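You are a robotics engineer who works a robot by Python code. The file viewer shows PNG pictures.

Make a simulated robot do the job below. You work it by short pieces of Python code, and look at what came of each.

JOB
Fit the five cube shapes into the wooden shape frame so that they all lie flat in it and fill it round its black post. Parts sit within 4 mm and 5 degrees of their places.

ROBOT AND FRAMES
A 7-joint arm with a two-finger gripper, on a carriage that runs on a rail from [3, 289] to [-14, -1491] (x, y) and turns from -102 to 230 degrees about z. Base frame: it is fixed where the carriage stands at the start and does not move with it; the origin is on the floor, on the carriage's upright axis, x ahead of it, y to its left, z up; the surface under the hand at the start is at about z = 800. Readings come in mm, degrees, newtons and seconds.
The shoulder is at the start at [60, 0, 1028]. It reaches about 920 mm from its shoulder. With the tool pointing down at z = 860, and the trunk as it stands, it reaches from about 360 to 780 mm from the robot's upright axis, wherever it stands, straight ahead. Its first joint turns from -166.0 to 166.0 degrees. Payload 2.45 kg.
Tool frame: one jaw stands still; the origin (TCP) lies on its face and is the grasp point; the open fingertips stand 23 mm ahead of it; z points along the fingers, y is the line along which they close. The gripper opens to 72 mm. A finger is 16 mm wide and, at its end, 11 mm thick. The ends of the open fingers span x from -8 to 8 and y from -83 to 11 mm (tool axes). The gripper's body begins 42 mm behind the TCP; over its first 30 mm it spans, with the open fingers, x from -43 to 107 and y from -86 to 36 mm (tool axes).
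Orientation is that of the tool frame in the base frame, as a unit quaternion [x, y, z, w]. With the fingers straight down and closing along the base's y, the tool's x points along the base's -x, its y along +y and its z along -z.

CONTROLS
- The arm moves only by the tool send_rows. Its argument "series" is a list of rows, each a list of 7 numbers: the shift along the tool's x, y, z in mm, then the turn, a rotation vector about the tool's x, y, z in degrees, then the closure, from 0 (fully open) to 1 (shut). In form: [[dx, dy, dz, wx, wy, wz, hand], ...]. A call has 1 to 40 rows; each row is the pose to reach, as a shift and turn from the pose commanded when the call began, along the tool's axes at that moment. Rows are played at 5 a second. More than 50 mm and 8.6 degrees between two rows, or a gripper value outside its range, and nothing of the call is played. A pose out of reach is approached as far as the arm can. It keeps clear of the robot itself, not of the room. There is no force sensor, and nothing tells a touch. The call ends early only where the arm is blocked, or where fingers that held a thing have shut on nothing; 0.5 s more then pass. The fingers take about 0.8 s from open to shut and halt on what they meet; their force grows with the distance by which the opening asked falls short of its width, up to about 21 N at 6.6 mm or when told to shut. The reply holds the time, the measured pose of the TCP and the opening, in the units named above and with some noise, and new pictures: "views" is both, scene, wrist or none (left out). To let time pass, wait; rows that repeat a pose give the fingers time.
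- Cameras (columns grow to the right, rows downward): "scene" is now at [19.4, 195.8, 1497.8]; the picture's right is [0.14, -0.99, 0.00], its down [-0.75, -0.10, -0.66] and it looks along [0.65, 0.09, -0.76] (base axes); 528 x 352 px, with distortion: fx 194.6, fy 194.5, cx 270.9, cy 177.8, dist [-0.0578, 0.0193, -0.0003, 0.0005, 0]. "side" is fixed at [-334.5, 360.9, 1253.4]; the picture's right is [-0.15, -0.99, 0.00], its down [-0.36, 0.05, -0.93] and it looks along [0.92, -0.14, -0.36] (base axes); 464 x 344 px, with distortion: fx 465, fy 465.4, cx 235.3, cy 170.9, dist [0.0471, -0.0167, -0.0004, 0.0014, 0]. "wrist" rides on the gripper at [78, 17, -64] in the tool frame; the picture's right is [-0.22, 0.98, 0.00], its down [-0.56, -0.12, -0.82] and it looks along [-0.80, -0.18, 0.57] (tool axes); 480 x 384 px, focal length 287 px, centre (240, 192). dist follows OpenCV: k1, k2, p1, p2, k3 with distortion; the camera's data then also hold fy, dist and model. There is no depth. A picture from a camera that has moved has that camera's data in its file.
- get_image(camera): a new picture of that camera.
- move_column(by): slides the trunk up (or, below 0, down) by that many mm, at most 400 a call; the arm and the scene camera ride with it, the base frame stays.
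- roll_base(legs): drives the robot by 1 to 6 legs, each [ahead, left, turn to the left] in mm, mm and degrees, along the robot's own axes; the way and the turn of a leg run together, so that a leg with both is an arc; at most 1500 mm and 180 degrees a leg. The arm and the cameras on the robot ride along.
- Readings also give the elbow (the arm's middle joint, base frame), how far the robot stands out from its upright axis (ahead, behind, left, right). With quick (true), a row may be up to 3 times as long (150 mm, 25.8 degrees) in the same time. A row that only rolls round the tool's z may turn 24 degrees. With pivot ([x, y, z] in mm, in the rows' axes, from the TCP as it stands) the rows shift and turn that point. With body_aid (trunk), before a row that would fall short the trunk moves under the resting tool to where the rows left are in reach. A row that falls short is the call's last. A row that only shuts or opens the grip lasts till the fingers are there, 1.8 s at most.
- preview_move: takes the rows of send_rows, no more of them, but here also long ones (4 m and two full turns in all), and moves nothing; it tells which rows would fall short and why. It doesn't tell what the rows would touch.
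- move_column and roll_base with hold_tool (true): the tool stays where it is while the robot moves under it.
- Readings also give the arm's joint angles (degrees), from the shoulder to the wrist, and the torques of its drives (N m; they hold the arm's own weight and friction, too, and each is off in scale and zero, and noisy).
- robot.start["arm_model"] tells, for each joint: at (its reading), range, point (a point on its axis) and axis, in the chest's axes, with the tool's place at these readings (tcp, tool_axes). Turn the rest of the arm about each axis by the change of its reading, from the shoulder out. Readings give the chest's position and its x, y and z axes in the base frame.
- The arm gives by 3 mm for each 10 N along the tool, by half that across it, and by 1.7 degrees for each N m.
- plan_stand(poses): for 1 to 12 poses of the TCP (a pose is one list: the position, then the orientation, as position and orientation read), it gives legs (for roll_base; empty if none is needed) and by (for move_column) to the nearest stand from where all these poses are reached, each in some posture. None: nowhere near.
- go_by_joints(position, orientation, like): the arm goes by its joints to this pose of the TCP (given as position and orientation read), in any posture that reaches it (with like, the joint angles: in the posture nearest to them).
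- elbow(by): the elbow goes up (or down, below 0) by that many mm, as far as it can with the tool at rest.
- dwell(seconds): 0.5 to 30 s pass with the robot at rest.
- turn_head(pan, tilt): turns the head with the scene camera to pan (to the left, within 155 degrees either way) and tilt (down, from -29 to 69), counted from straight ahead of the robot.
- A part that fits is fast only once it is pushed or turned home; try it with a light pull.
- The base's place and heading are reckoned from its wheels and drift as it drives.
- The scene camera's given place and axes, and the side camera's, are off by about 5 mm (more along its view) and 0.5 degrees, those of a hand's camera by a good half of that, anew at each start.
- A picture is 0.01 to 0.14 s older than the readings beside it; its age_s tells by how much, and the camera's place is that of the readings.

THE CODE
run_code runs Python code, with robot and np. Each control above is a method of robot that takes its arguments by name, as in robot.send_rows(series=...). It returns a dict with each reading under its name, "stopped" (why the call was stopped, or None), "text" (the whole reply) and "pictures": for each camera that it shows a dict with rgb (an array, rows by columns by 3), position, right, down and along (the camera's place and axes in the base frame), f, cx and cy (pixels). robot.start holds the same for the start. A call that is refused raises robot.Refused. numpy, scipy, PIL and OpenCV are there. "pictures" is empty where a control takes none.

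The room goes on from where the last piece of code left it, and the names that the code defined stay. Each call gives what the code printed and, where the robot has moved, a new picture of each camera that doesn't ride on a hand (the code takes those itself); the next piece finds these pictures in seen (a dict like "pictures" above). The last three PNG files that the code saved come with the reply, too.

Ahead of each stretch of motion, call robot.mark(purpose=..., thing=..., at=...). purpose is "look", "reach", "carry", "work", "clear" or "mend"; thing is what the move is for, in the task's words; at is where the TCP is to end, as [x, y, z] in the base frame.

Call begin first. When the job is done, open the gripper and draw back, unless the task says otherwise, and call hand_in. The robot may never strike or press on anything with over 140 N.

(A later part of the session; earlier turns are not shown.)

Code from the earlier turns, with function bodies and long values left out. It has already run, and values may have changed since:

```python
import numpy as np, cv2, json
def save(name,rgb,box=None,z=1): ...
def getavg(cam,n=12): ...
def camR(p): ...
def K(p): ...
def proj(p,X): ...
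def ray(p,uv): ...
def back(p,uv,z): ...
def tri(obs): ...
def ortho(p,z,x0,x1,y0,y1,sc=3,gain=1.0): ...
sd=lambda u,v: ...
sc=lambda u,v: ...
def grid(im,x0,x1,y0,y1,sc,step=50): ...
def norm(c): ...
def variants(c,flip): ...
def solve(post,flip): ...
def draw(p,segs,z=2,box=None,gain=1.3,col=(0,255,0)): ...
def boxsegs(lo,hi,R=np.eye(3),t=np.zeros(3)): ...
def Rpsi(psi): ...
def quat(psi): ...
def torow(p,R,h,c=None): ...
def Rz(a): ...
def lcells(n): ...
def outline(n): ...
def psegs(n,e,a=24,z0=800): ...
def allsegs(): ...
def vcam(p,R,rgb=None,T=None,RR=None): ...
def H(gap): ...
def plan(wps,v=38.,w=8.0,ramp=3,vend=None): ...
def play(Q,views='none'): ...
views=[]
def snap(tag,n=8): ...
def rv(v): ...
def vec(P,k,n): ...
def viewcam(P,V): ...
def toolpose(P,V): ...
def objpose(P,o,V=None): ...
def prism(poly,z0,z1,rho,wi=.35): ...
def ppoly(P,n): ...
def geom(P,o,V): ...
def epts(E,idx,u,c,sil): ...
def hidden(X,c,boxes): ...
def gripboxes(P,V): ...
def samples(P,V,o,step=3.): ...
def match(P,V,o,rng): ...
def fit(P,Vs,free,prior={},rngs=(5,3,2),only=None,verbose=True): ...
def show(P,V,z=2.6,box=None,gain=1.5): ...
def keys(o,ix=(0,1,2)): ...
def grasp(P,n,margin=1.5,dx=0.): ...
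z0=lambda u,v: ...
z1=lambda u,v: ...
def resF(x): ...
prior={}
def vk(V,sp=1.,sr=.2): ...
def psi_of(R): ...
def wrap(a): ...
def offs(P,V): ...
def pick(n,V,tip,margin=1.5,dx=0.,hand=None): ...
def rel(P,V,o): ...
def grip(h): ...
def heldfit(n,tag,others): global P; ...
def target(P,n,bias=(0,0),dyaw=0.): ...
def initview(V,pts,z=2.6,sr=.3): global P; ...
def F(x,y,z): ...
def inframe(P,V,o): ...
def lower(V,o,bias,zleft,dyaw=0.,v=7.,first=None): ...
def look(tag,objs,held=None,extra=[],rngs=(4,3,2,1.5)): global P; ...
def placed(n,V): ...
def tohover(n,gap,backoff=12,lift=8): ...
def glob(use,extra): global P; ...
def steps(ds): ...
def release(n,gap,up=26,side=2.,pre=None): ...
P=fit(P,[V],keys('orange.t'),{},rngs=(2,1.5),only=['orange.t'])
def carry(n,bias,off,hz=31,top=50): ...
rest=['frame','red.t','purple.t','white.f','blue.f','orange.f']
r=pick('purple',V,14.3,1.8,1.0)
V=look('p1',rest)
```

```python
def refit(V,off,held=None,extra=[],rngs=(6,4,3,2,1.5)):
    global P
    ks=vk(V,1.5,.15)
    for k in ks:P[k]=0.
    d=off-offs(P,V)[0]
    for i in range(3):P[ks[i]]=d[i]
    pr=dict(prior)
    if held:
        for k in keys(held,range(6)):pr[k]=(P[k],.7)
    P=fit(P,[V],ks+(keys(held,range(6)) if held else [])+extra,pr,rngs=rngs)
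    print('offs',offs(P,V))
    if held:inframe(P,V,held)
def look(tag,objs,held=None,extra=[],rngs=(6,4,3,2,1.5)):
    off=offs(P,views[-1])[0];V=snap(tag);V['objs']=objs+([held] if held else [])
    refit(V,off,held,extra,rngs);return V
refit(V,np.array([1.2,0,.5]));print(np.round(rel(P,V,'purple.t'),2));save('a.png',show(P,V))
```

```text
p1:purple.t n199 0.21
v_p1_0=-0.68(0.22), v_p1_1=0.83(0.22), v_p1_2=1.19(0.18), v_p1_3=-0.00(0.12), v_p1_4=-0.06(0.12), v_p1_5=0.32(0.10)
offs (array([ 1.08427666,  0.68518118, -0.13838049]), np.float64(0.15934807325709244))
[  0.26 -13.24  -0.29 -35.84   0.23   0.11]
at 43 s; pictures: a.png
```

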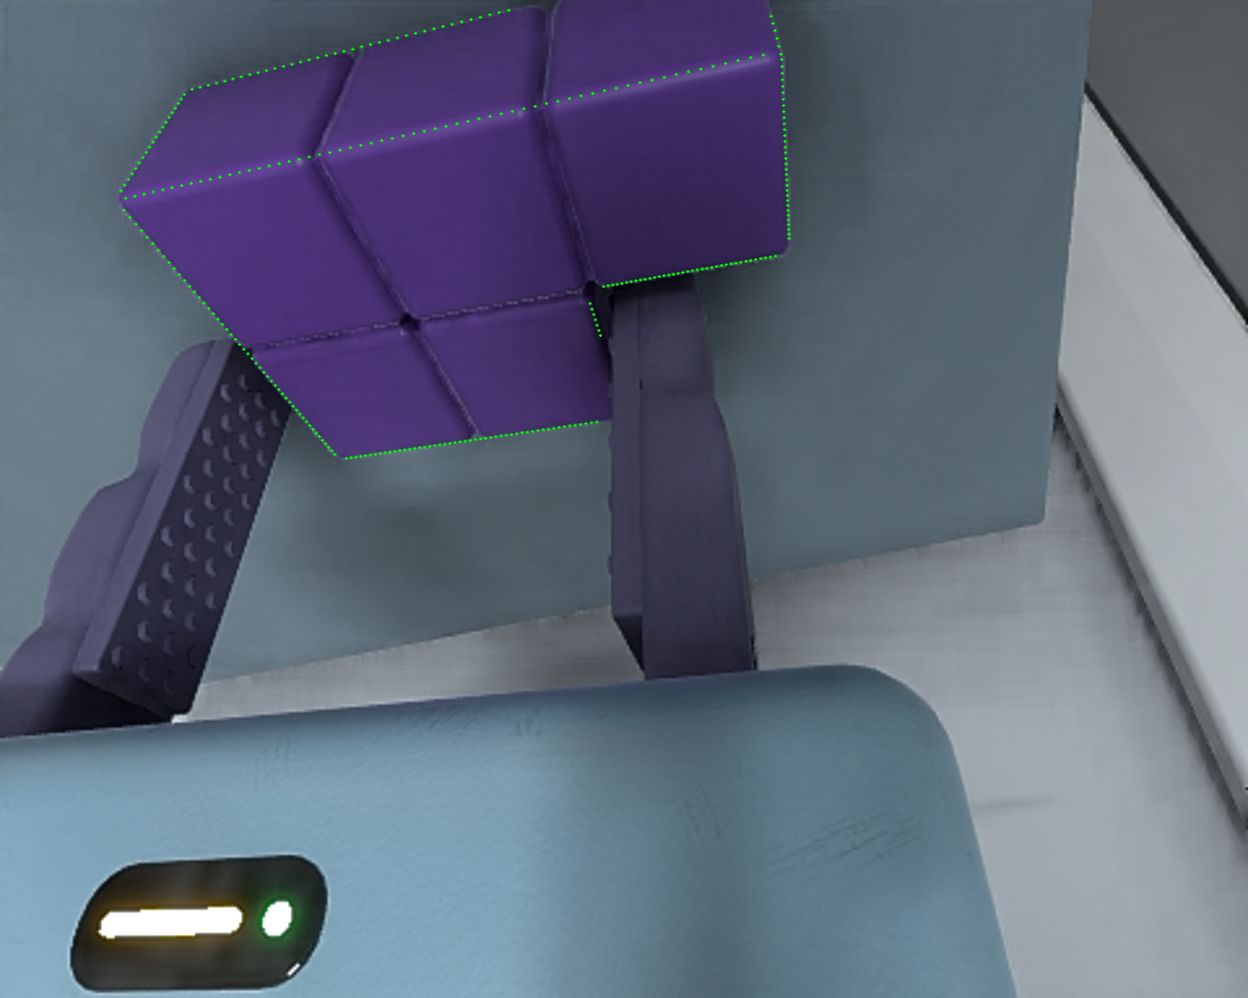

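```python
r=grip(1.)
rest=['frame','red.t','white.f','blue.f','orange.f']
V=heldfit('purple','p2',rest)
if 45<r['finger_gap']<51:
    r=carry('purple',(-.4,-.5),np.array([2.4,0,0]),hz=32,top=52)
    V=snap('p3');V['objs']=rest+['purple.h'];refit(V,np.array([2.4,0,0]),'purple.h')
save('a.png',show(P,V))
```

```text
t 44.4 rows 1 stopped None cmd [339.7 507.5 835.8] 80.01 err [ 1.8 -1.1 -0.1] rot err [-0.01 -0.16 -0.15] gap 48.9
  joints [-63.5, 52.6, -4.0, 88.4, -7.1, 45.6, -34.3] tq [1.55, -25.05, -0.82, -6.8, -0.03, 0.05, 0.0] chest [-0.6, -0.7, 1028.0]
cam in tool [ 77.4   16.34 -65.57] [ 0.05 -0.16  0.08]
p2:purple.h n193 0.12
purple.h_0=-0.02(0.09), purple.h_1=-12.25(0.13), purple.h_2=0.01(0.17), purple.h_3=-36.24(0.15), purple.h_4=0.21(0.24), purple.h_5=0.29(0.19)
[377.79463605 258.54928143 842.29653794] -0.5484284451348458
t 47.7 rows 14 stopped None cmd [375.4 258.5 874.3] -0.55 err [ 2.9 -1.2  1.5] rot err [ 0.11 -0.    0.09] gap 48.9
  joints [-55.6, 35.3, -21.0, 125.1, 22.9, 28.1, 3.8] tq [1.38, -17.45, -2.34, -4.72, -0.06, 0.09, 0.14] chest [0.7, -0.5, 1029.8]
cam in tool [ 76.66  20.02 -64.66] [ 0.1  -0.18  0.01]
p3:frame n135 0.07 | p3:red.t n105 0.20 | p3:white.f n33 0.39 | p3:blue.f n65 0.30 | p3:orange.f n143 0.31 | p3:purple.h n202 0.21
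v_p3_0=-0.61(0.15), v_p3_1=-1.15(0.21), v_p3_2=0.10(0.17), v_p3_3=0.05(0.06), v_p3_4=-0.01(0.06), v_p3_5=-0.05(0.05), purple.h_0=-0.12(0.09), purple.h_1=-12.14(0.13), purple.h_2=-0.10(0.16), purple.h_3=-36.16(0.14), purple.h_4=-0.06(0.23), purple.h_5=0.37(0.19)
offs (array([2.85182839, 0.47685801, 1.6388216 ]), np.float64(0.026826228841741795))
purple.h ref off [ 0.07  0.13 33.7 ] centre off [ 0.07  0.15 33.75] rot [ 0.    0.18 -0.08] x range [-62.08 -12.69] y range [-61.99  12.36] z [33.67 33.82] Li 63.24
at 48 s; pictures: scene, side, a.png
```

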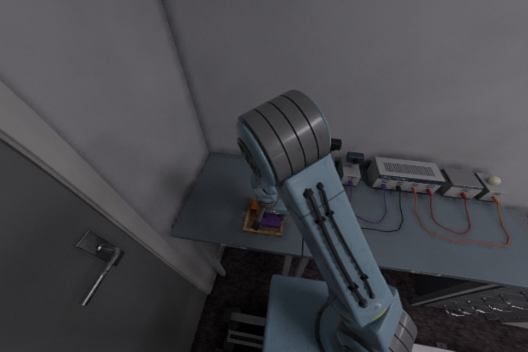

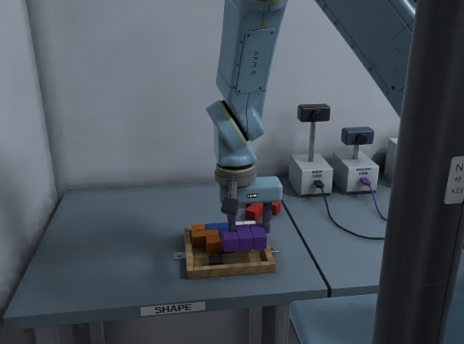

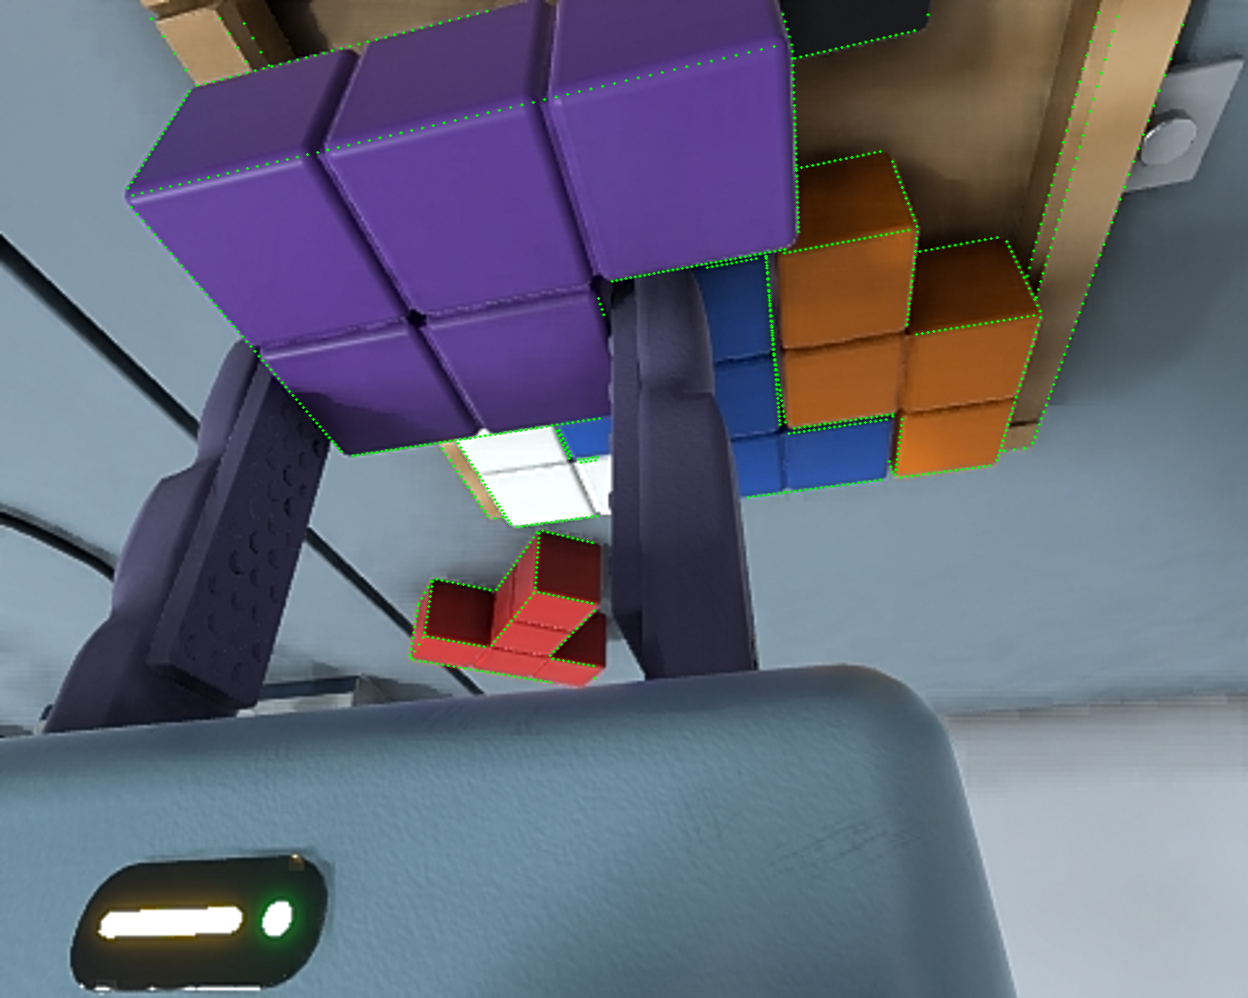

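```python
r=steps([(-.5,-.5,-2.5,.05),(-.7,-.7,-6,.08),(-.7,-.7,-9.5,.08),(-.7,-.7,-13,.08),(-.7,-.7,-15,.08)])
V=look('p4',rest,'purple.h');save('a.png',show(P,V))
```

```text
t 49.2 rows 5 stopped None cmd [374.7 257.8 859.3] -0.47 err [ 1.9 -1.3  0. ] rot err [0.   0.   0.12] gap 48.9
  joints [-54.9, 37.2, -19.9, 125.7, 26.5, 25.5, 1.7] tq [1.51, -17.87, -2.04, -4.78, -0.05, 0.07, 0.08] chest [0.6, -0.5, 1029.3]
cam in tool [ 78.91  18.73 -66.5 ] [-0.01 -0.24  0.15]
p4:frame n178 0.10 | p4:red.t n63 0.22 | p4:white.f n51 0.32 | p4:blue.f n87 0.34 | p4:orange.f n144 0.35 | p4:purple.h n205 0.15
v_p4_0=0.94(0.11), v_p4_1=-0.03(0.17), v_p4_2=-1.12(0.13), v_p4_3=0.10(0.06), v_p4_4=0.02(0.05), v_p4_5=0.04(0.04), purple.h_0=-0.21(0.09), purple.h_1=-12.05(0.13), purple.h_2=-0.01(0.16), purple.h_3=-36.08(0.13), purple.h_4=0.10(0.22), purple.h_5=0.40(0.19)
offs (array([1.16262235, 0.33142604, 0.75078478]), np.float64(0.019983856901689023))
purple.h ref off [-2.37 -0.62 17.88] centre off [-2.36 -0.64 17.91] rot [0.2  0.18 0.08] x range [-64.52 -15.1 ] y range [-62.78  11.54] z [17.71 18.13] Li 63.24
at 49 s; pictures: scene, side, a.png
```

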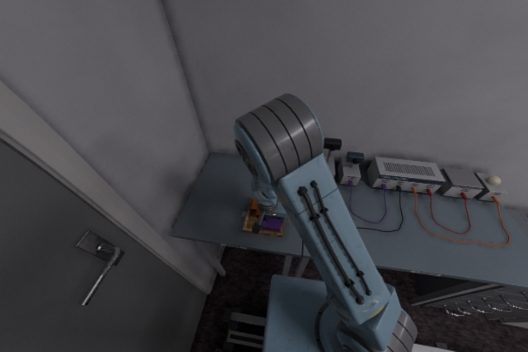

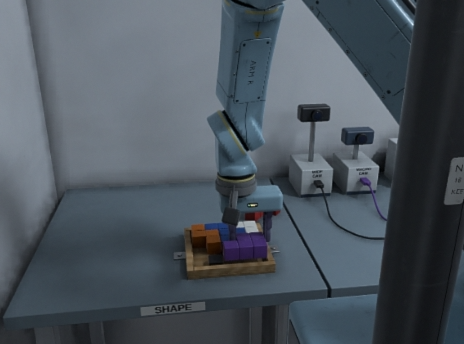

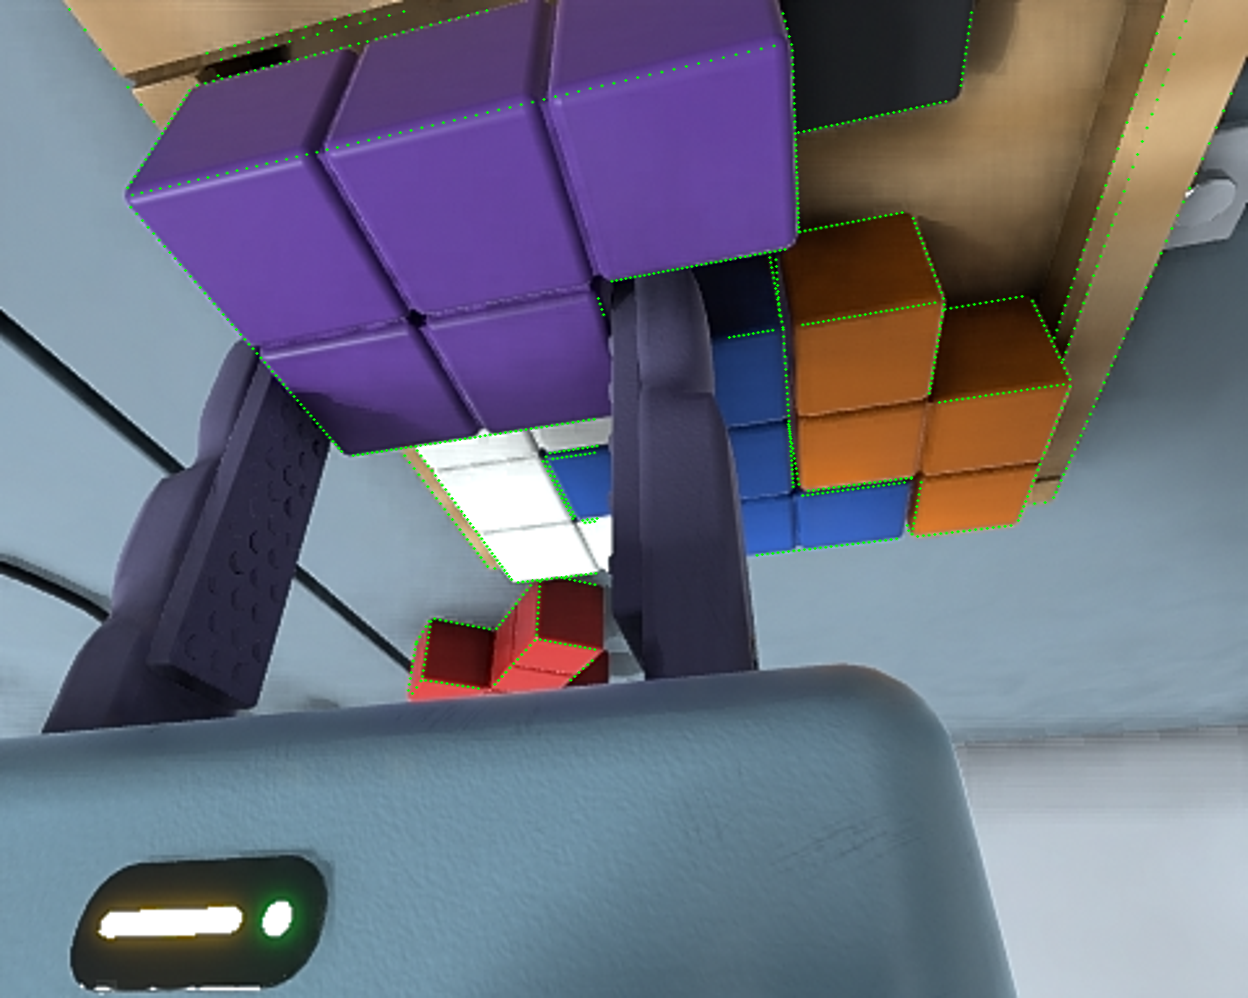

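```python
r=steps([(1.5,.1,-1.2),(2.1,.15,-3.5),(2.1,.15,-6),(2.1,.15,-9),(2.0,.1,-12.5),(1.8,0,-15.5),(1.7,-.1,-16.6)])
V=look('p5',rest,'purple.h');save('a.png',show(P,V))
```

```text
t 51.1 rows 7 stopped None cmd [376.4 257.7 842.7] -0.47 err [ 2.  -0.9 -1. ] rot err [0.   0.   0.01] gap 48.9
  joints [-52.8, 39.5, -17.6, 125.5, 28.7, 22.7, 1.0] tq [1.54, -19.48, -1.82, -3.75, 0.0, 0.04, 0.06] chest [0.7, -0.4, 1029.3]
cam in tool [ 77.25  18.78 -64.9 ] [ 0.   -0.21  0.05]
p5:frame n228 0.22 | p5:red.t n26 0.11 | p5:white.f n91 0.40 | p5:blue.f n90 0.44 | p5:orange.f n151 0.34 | p5:purple.h n167 0.24
v_p5_0=-0.44(0.08), v_p5_1=-0.78(0.13), v_p5_2=0.19(0.10), v_p5_3=0.13(0.05), v_p5_4=0.00(0.04), v_p5_5=0.03(0.04), purple.h_0=-0.11(0.14), purple.h_1=-12.16(0.18), purple.h_2=-0.06(0.22), purple.h_3=-35.97(0.17), purple.h_4=-0.08(0.29), purple.h_5=0.15(0.20)
offs (array([ 1.55804069,  0.16596369, -0.55818231]), np.float64(-0.007445163603733818))
purple.h ref off [-0.18 -0.97  0.08] centre off [-0.18 -0.97  0.06] rot [ 0.05 -0.06 -0.  ] x range [-62.29 -12.97] y range [-63.07  11.21] z [0.01 0.1 ] Li 63.24
at 51 s; pictures: scene, side, a.png
```

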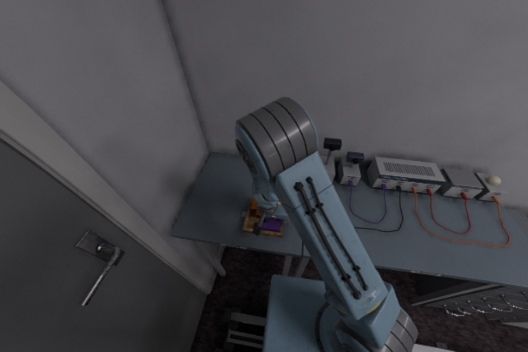

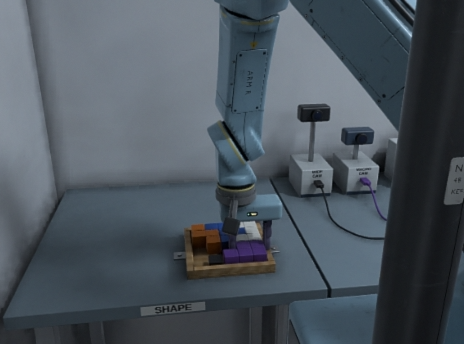

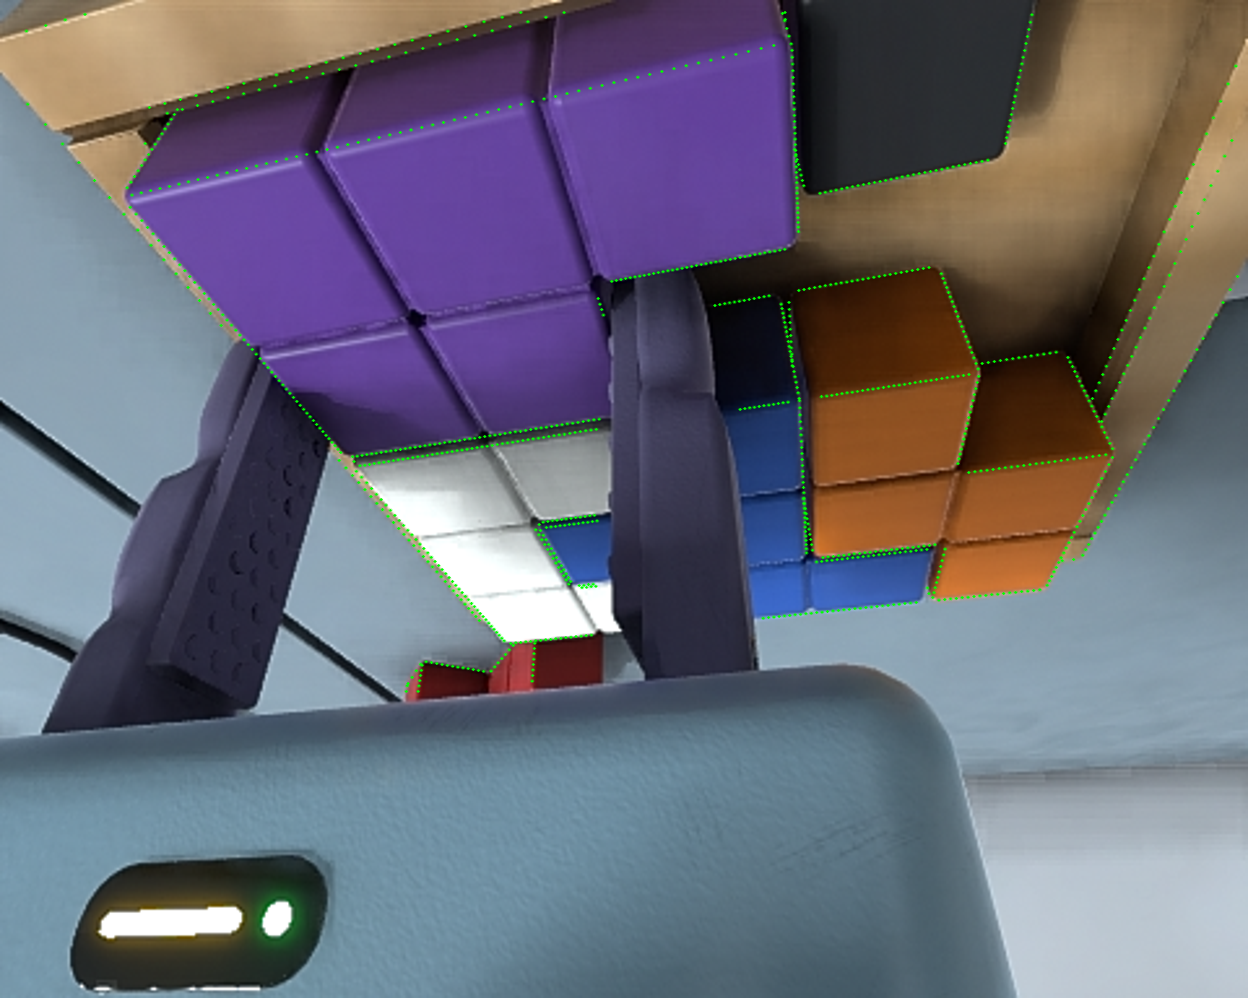

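```python
placed('purple',V);P['purple.f_0']-=.8
r=release('purple',58,pre=np.array([-1.2,0,.1]))
rest=['frame','red.t','white.f','blue.f','orange.f','purple.f']
V=look('p6',rest,extra=keys('purple.f'),rngs=(4,3,2,1.5));inframe(P,V,'purple.f');save('a.png',show(P,V))
r=tohover('red',34,backoff=10,lift=12)
V=snap('r0');V['objs']=rest;refit(V,np.array([3.,.5,1]),rngs=(8,5,3,2));save('b.png',show(P,V));print(r['elbow'])
```

```text
t 53.0 rows 6 stopped None cmd [375.2 259.7 868.8] -0.47 err [2.3 0.3 0.3] rot err [0.   0.   0.01] gap 57.8
  joints [-55.8, 36.2, -21.1, 125.3, 24.8, 27.4, 2.5] tq [1.46, -18.66, -2.19, -4.17, -0.07, 0.01, 0.06] chest [0.7, -0.4, 1029.3]
cam in tool [ 77.34  17.48 -64.6 ] [-0.02 -0.29  0.08]
p6:frame n183 0.09 | p6:red.t n91 0.22 | p6:white.f n93 0.52 | p6:blue.f n98 0.40 | p6:orange.f n155 0.32 | p6:purple.f n143 0.17
v_p6_0=-0.00(0.12), v_p6_1=-1.00(0.17), v_p6_2=0.08(0.10), v_p6_3=0.04(0.05), v_p6_4=0.05(0.05), v_p6_5=0.02(0.04), purple.f_0=377.01(0.09), purple.f_1=245.95(0.08), purple.f_2=-0.47(0.12)
offs (array([ 2.19783388, -0.28972143,  0.39106198]), np.float64(-0.04715904792843162))
purple.f ref off [-1.04 -0.85  0.  ] centre off [-1.04 -0.87  0.  ] rot [0.   0.   0.06] x range [-63.19 -13.79] y range [-63.    11.31] z [0. 0.] Li 63.24
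t 57.1 rows 18 stopped None cmd [599.6 186.5 861.9] -128.66 err [1.2 0.4 0.8] rot err [-0.2   0.16 -0.15] gap 35.5
  joints [-50.3, 63.1, -55.0, 90.0, 38.7, 69.7, 87.7] tq [1.67, -24.25, -7.15, -4.66, 0.18, -0.03, 0.03] chest [-1.0, 0.2, 1028.1]
cam in tool [ 79.54  17.54 -64.35] [-0.1  -0.24  0.12]
r0:frame n55 0.11 | r0:red.t n112 0.22 | r0:white.f n47 0.20 | r0:blue.f n17 0.64 | r0:purple.f n18 1.03
v_r0_0=0.37(0.17), v_r0_1=-0.61(0.32), v_r0_2=-0.35(0.36), v_r0_3=0.02(0.11), v_r0_4=0.01(0.08), v_r0_5=-0.08(0.08)
offs (array([3.28180792, 1.39112308, 0.16707719]), np.float64(-0.3440630501438591))
[323.8, 267.1, 1192.0]
at 57 s; pictures: scene, side, a.png, b.png
```

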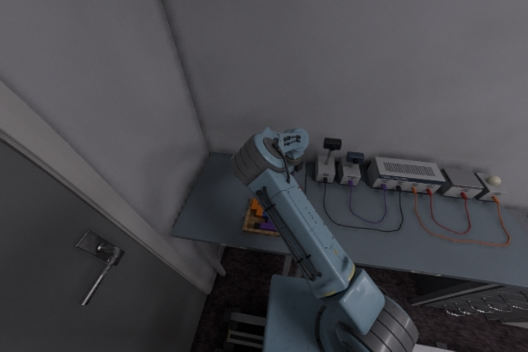

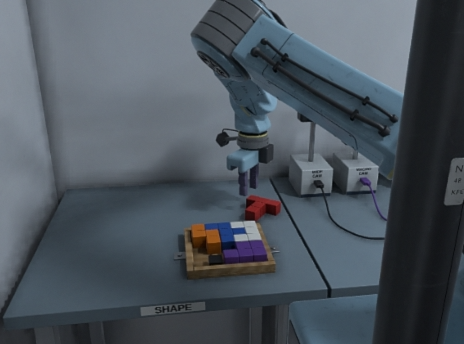

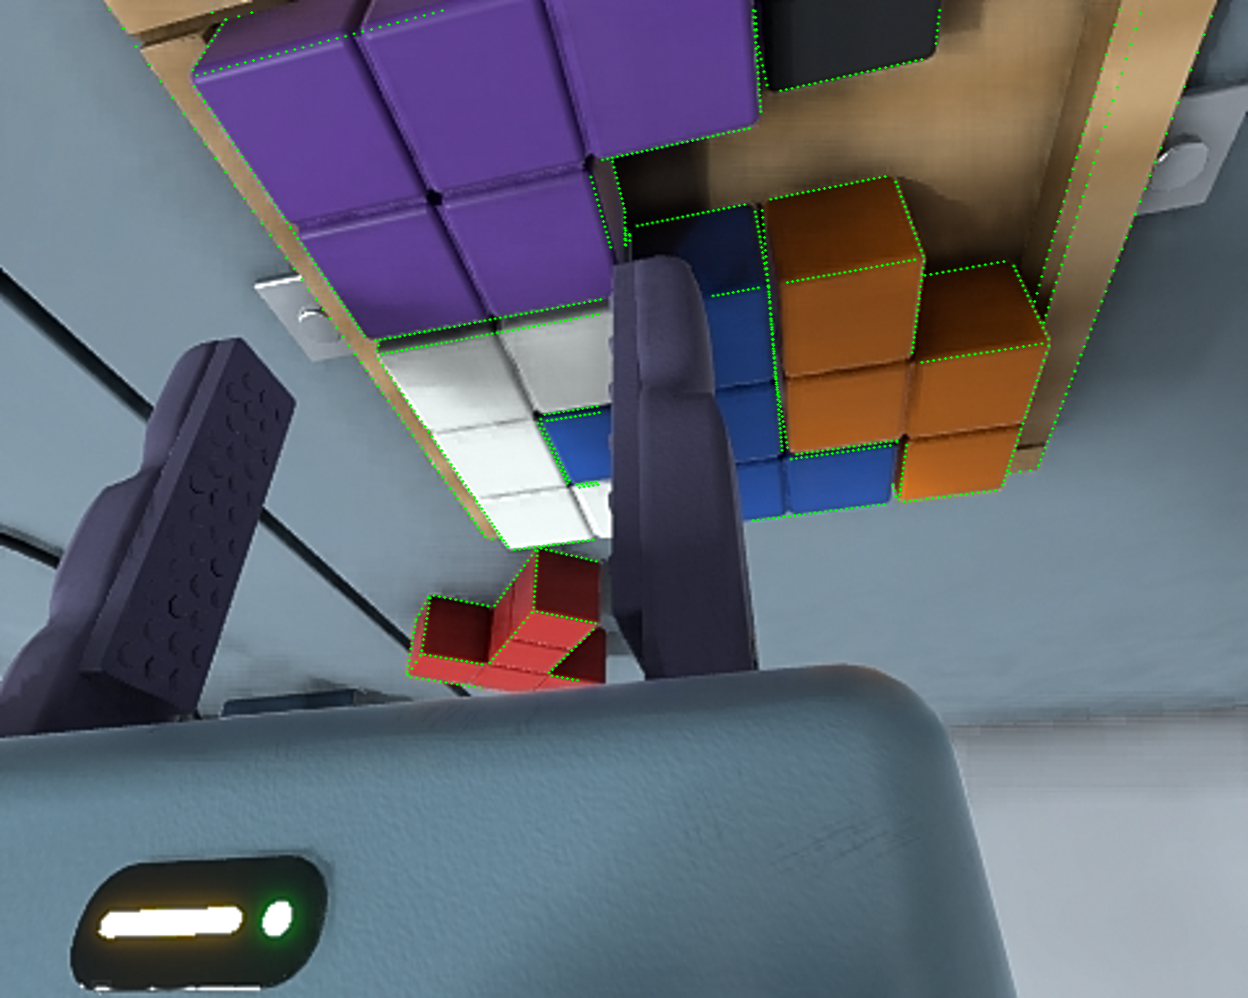

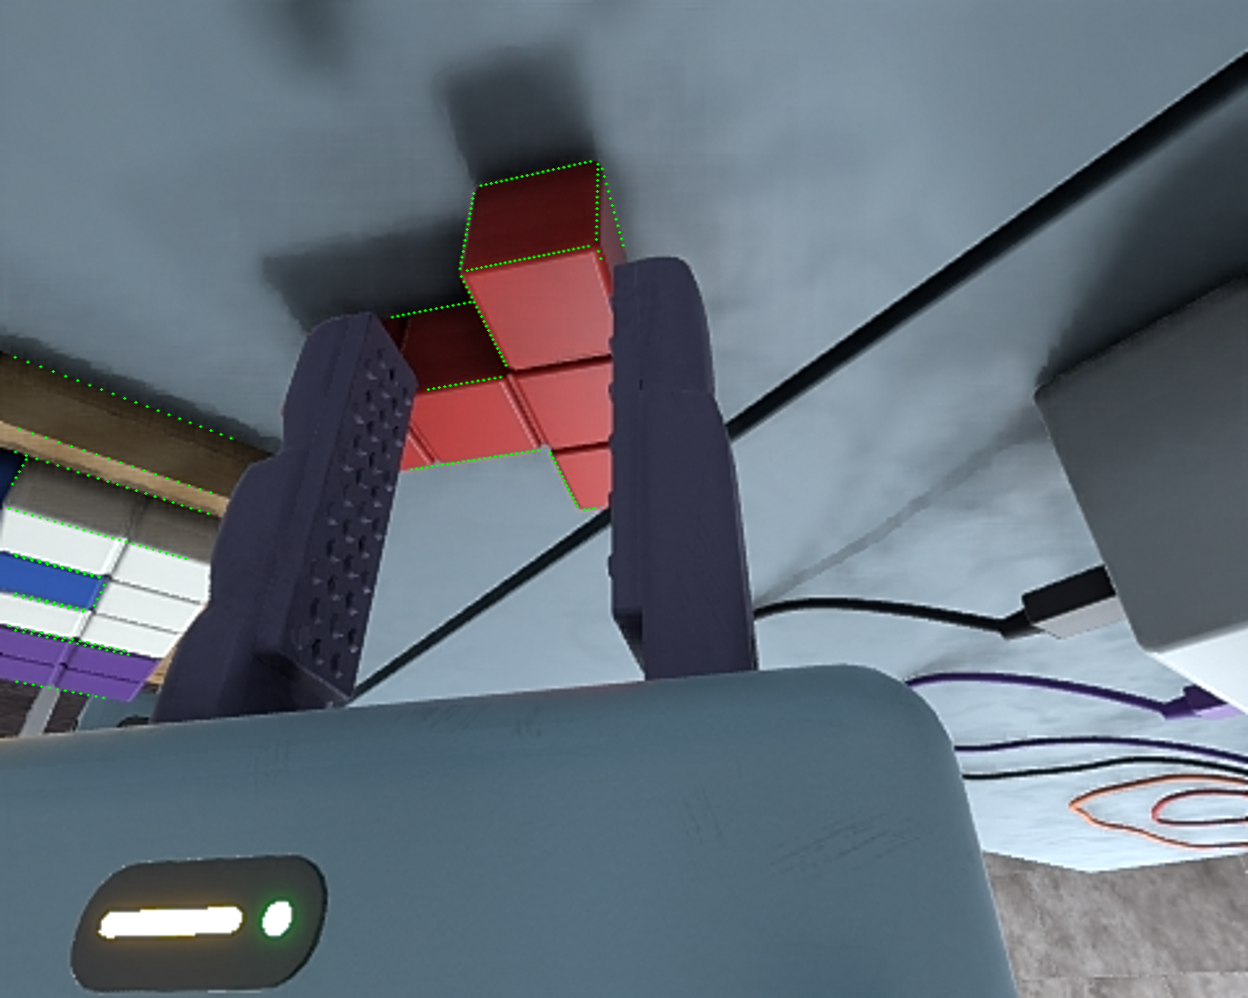

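```python
P=fit(P,[V],keys('red.t'),{},rngs=(2,1.5),only=['red.t'])
r=pick('red',V,16.2,1.5,-1.0)
V=look('r1',rest);print(np.round(rel(P,V,'red.t'),2));save('a.png',show(P,V))
```

```text
r0:red.t n105 0.17
red.t_0=583.67(0.09), red.t_1=188.58(0.08), red.t_2=-128.62(0.18)
[[ 5.973e+02  1.839e+02  8.606e+02 -1.286e+02  5.000e-01]
 [ 5.930e+02  1.791e+02  8.568e+02 -1.284e+02  5.000e-01]
 [ 5.908e+02  1.774e+02  8.502e+02 -1.283e+02  5.000e-01]
 [ 5.904e+02  1.776e+02  8.427e+02 -1.283e+02  5.000e-01]
 [ 5.903e+02  1.780e+02  8.389e+02 -1.283e+02  5.000e-01]]
t 58.4 rows 5 stopped None cmd [590.3 178.  838.9] -128.28 err [ 1.2  1.1 -0.1] rot err [-0.31  0.11 -0.03] gap 35.5
  joints [-50.4, 64.6, -54.3, 92.9, 42.7, 66.7, 84.8] tq [1.56, -23.75, -7.98, -4.37, 0.13, 0.03, 0.07] chest [-0.9, 0.2, 1028.2]
cam in tool [ 78.6   18.43 -64.59] [ 0.06 -0.09 -0.  ]
r1:frame n42 0.07 | r1:red.t n120 0.15 | r1:white.f n23 0.16 | r1:purple.f n9 0.88
v_r1_0=0.04(0.15), v_r1_1=0.14(0.25), v_r1_2=-0.35(0.32), v_r1_3=0.02(0.12), v_r1_4=0.03(0.08), v_r1_5=-0.09(0.08)
offs (array([ 3.12047292,  1.70296993, -0.66738573]), np.float64(-0.11621434970652444))
[-1.170e+00 -1.318e+01 -2.300e-01 -3.836e+01 -1.000e-02  3.900e-01]
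at 58 s; pictures: scene, side, a.png
```

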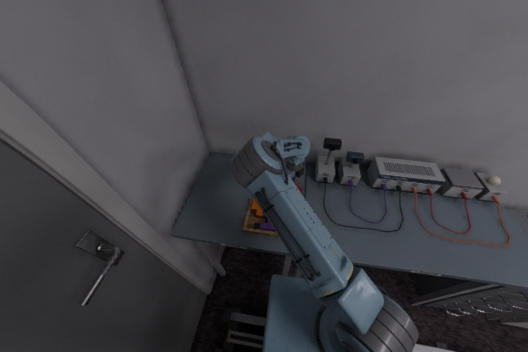

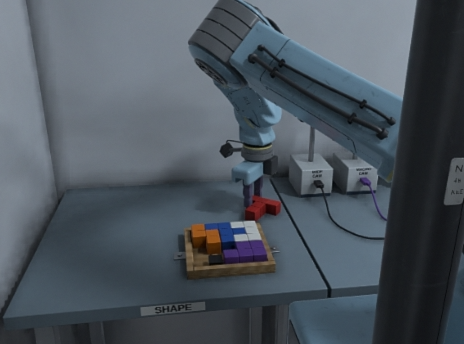

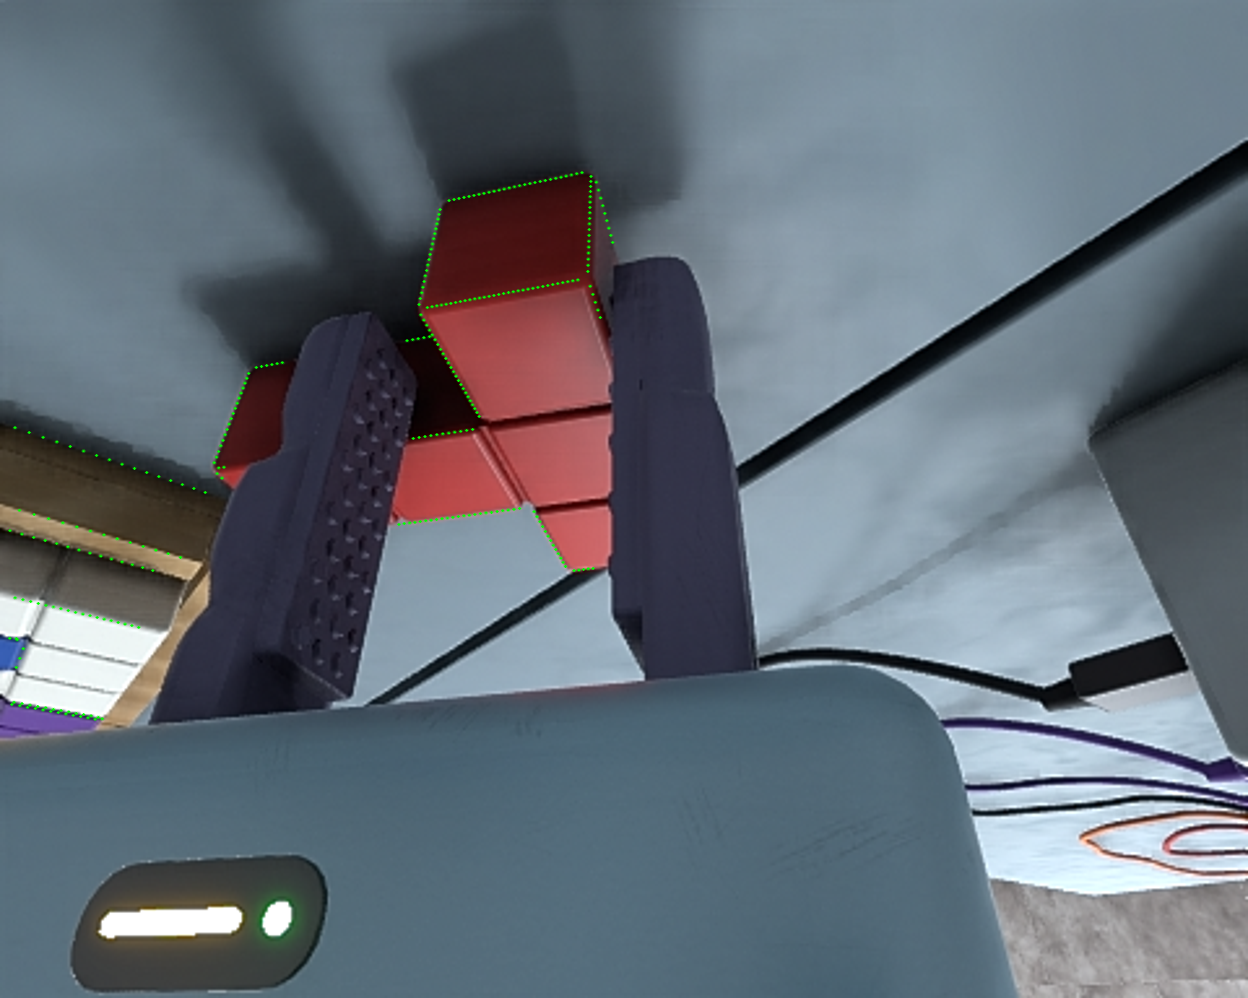

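```python
r=grip(1.)
rest=['frame','white.f','blue.f','orange.f','purple.f']
V=heldfit('red','r2',rest)
if 20<r['finger_gap']<26:
    r=carry('red',(0,.3),np.array([2.2,0,.5]),hz=32,top=58)
    V=snap('r3');V['objs']=rest+['red.h'];refit(V,np.array([2.2,0,1]),'red.h')
save('a.png',show(P,V))
```

```text
t 59.2 rows 1 stopped None cmd [590.3 178.  838.9] -128.28 err [1.1 1.1 0.1] rot err [-0.31  0.11 -0.03] gap 23.6
  joints [-50.4, 64.6, -54.3, 92.9, 42.7, 66.7, 84.8] tq [1.66, -23.17, -7.66, -4.66, 0.07, 0.11, 0.1] chest [-0.9, 0.2, 1028.2]
cam in tool [ 78.6   18.43 -64.59] [ 0.05 -0.1   0.01]
r2:red.h n133 0.18
red.h_0=-1.24(0.21), red.h_1=-12.06(0.16), red.h_2=-0.64(0.11), red.h_3=-38.44(0.30), red.h_4=-0.07(0.20), red.h_5=0.34(0.28)
[355.02392212 334.27279662 844.49693113] 0.1066794855365174
t 63.6 rows 20 stopped None cmd [352.8 334.3 876. ] 0.11 err [-0.9  0.2  1.3] rot err [ 0.11 -0.11 -0.11] gap 23.6
  joints [-66.9, 38.3, -23.9, 118.3, 22.3, 34.0, 11.5] tq [1.49, -19.26, -2.73, -4.92, 0.13, 0.03, 0.1] chest [-0.9, 0.2, 1027.8]
cam in tool [ 76.37  18.73 -63.72] [-0.05 -0.14  0.18]
r3:frame n213 0.37 | r3:white.f n25 0.33 | r3:blue.f n19 0.11 | r3:orange.f n8 0.21 | r3:purple.f n86 0.16 | r3:red.h n120 0.13
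v_r3_0=0.08(0.23), v_r3_1=0.12(0.33), v_r3_2=0.78(0.34), v_r3_3=-0.00(0.10), v_r3_4=0.10(0.09), v_r3_5=0.05(0.08), red.h_0=-1.29(0.19), red.h_1=-12.14(0.14), red.h_2=-0.53(0.11), red.h_3=-38.57(0.27), red.h_4=0.00(0.19), red.h_5=0.37(0.25)
offs (array([-0.20060667,  1.95217023,  0.95921989]), np.float64(-0.23192650536819315))
red.h ref off [-2.41  2.26 32.28] centre off [-2.44  2.21 32.15] rot [ 0.16  0.21 -0.12] x range [-64.54   9.79] y range [-10.    64.38] z [31.97 32.36] Li 63.24
at 64 s; pictures: scene, side, a.png
```

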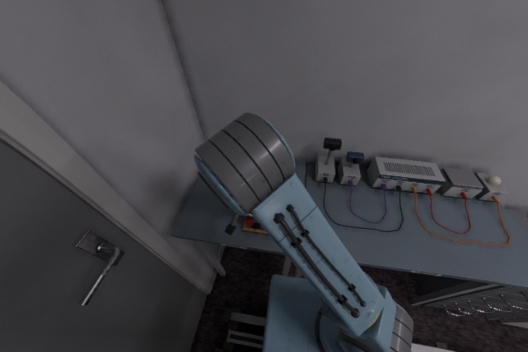

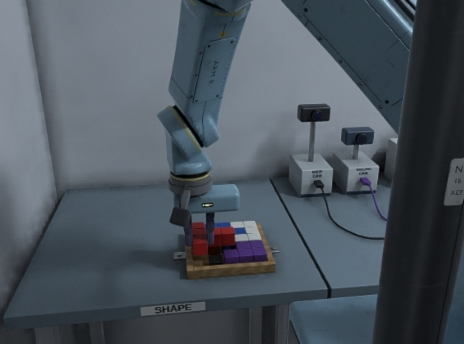

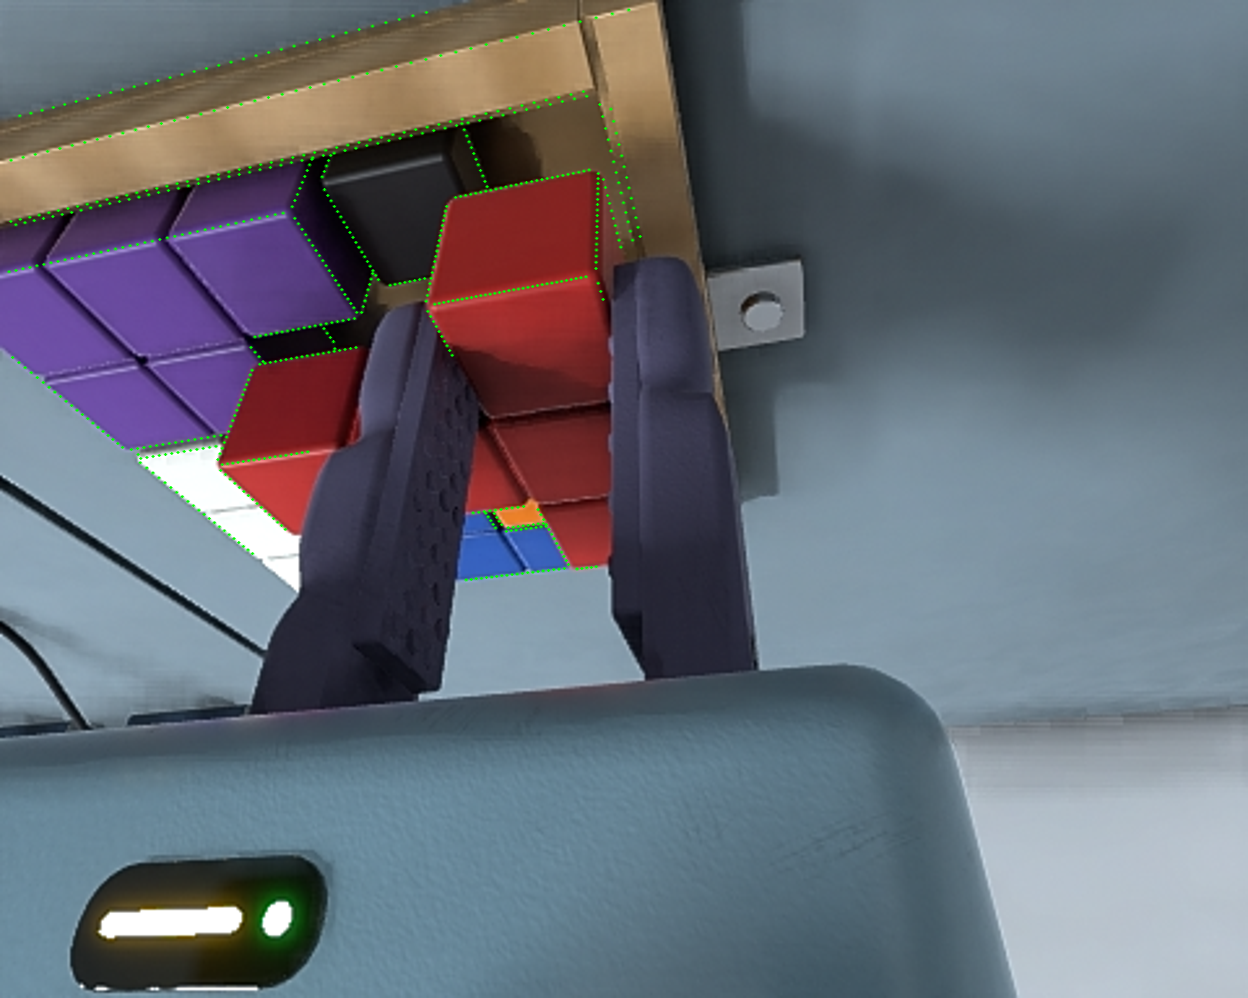

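```python
r=steps([(1.0,-.8,-2,.08),(1.6,-1.3,-4,.12)])
V=look('r4',rest,'red.h');save('a.png',show(P,V))
```

```text
t 64.5 rows 2 stopped None cmd [354.4 333.  872. ] 0.23 err [ 1.7 -0.8  0.8] rot err [ 0.11 -0.11  0.12] gap 23.6
  joints [-66.0, 38.8, -23.3, 118.3, 22.7, 33.4, 10.6] tq [1.84, -18.82, -2.77, -4.99, 0.06, -0.06, 0.13] chest [-0.9, 0.2, 1027.8]
cam in tool [ 77.36  18.79 -63.82] [ 0.01 -0.16  0.07]
r4:frame n210 0.36 | r4:white.f n26 0.47 | r4:blue.f n21 0.15 | r4:orange.f n9 0.12 | r4:purple.f n88 0.21 | r4:red.h n127 0.15
v_r4_0=-0.06(0.22), v_r4_1=-0.18(0.31), v_r4_2=0.96(0.32), v_r4_3=0.03(0.10), v_r4_4=0.12(0.09), v_r4_5=0.01(0.08), red.h_0=-1.35(0.19), red.h_1=-12.07(0.14), red.h_2=-0.50(0.11), red.h_3=-38.53(0.26), red.h_4=-0.04(0.18), red.h_5=0.39(0.26)
offs (array([1.27354956, 0.79055844, 0.73682257]), np.float64(0.060802491007393655))
red.h ref off [ 0.71 -0.13 28.11] centre off [7.900e-01 1.000e-02 2.798e+01] rot [0.1  0.24 0.32] x range [-61.46  12.96] y range [-12.24  62.32] z [27.84 28.18] Li 63.24
at 64 s; pictures: scene, side, a.png
```

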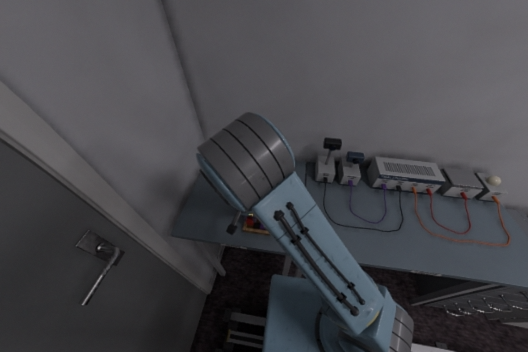

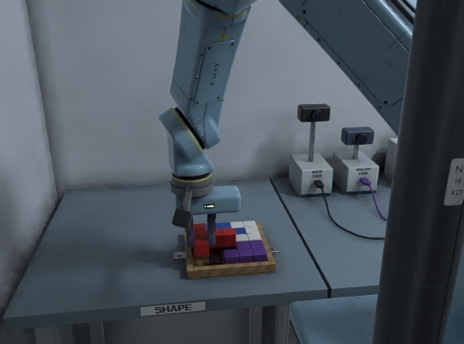

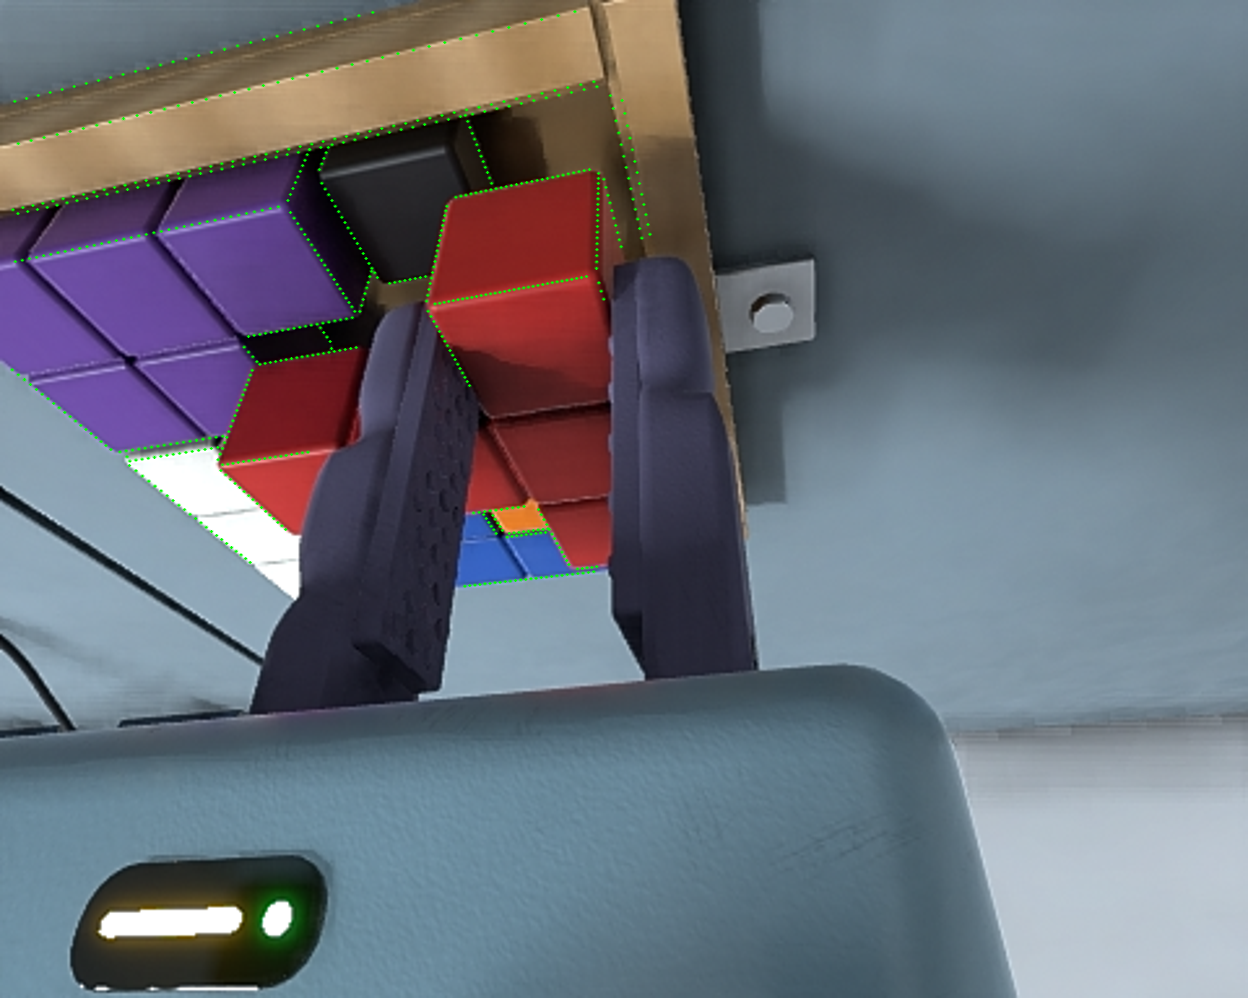

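```python
r=steps([(-.7,.4,-1,-.18),(-.75,.45,-2.8,-.2),(-.75,.45,-4.8,-.2),(-.75,.45,-7.3,-.2),(-.75,.45,-9.5,-.2)])
V=look('r5',rest,'red.h',rngs=(4,3,2,1.5));save('a.png',show(P,V))
```

```text
t 66.0 rows 5 stopped None cmd [353.7 333.4 862.5] 0.03 err [ 3.3  0.6 -0.9] rot err [ 0.23  0.   -0.14] gap 23.6
  joints [-65.4, 39.9, -22.3, 118.4, 24.1, 31.8, 10.7] tq [1.75, -19.77, -2.51, -4.54, 0.0, -0.06, 0.07] chest [-0.9, 0.3, 1027.8]
cam in tool [ 78.13  16.81 -65.63] [ 0.05 -0.1   0.19]
r5:frame n191 0.30 | r5:white.f n29 0.34 | r5:blue.f n27 0.21 | r5:orange.f n15 0.09 | r5:purple.f n80 0.24 | r5:red.h n120 0.19
v_r5_0=-1.04(0.18), v_r5_1=1.06(0.28), v_r5_2=0.22(0.31), v_r5_3=0.06(0.10), v_r5_4=0.09(0.09), v_r5_5=0.09(0.07), red.h_0=-1.48(0.19), red.h_1=-12.00(0.14), red.h_2=-0.49(0.12), red.h_3=-38.41(0.26), red.h_4=-0.04(0.20), red.h_5=0.47(0.27)
offs (array([1.13007719, 1.32752208, 0.06210193]), np.float64(-0.23463898638900105))
red.h ref off [-0.53  1.   18.03] centre off [-0.57  0.93 17.78] rot [ 0.21  0.46 -0.16] x range [-62.66  11.68] y range [-11.28  63.14] z [17.49 18.18] Li 63.24
at 66 s; pictures: scene, side, a.png
```

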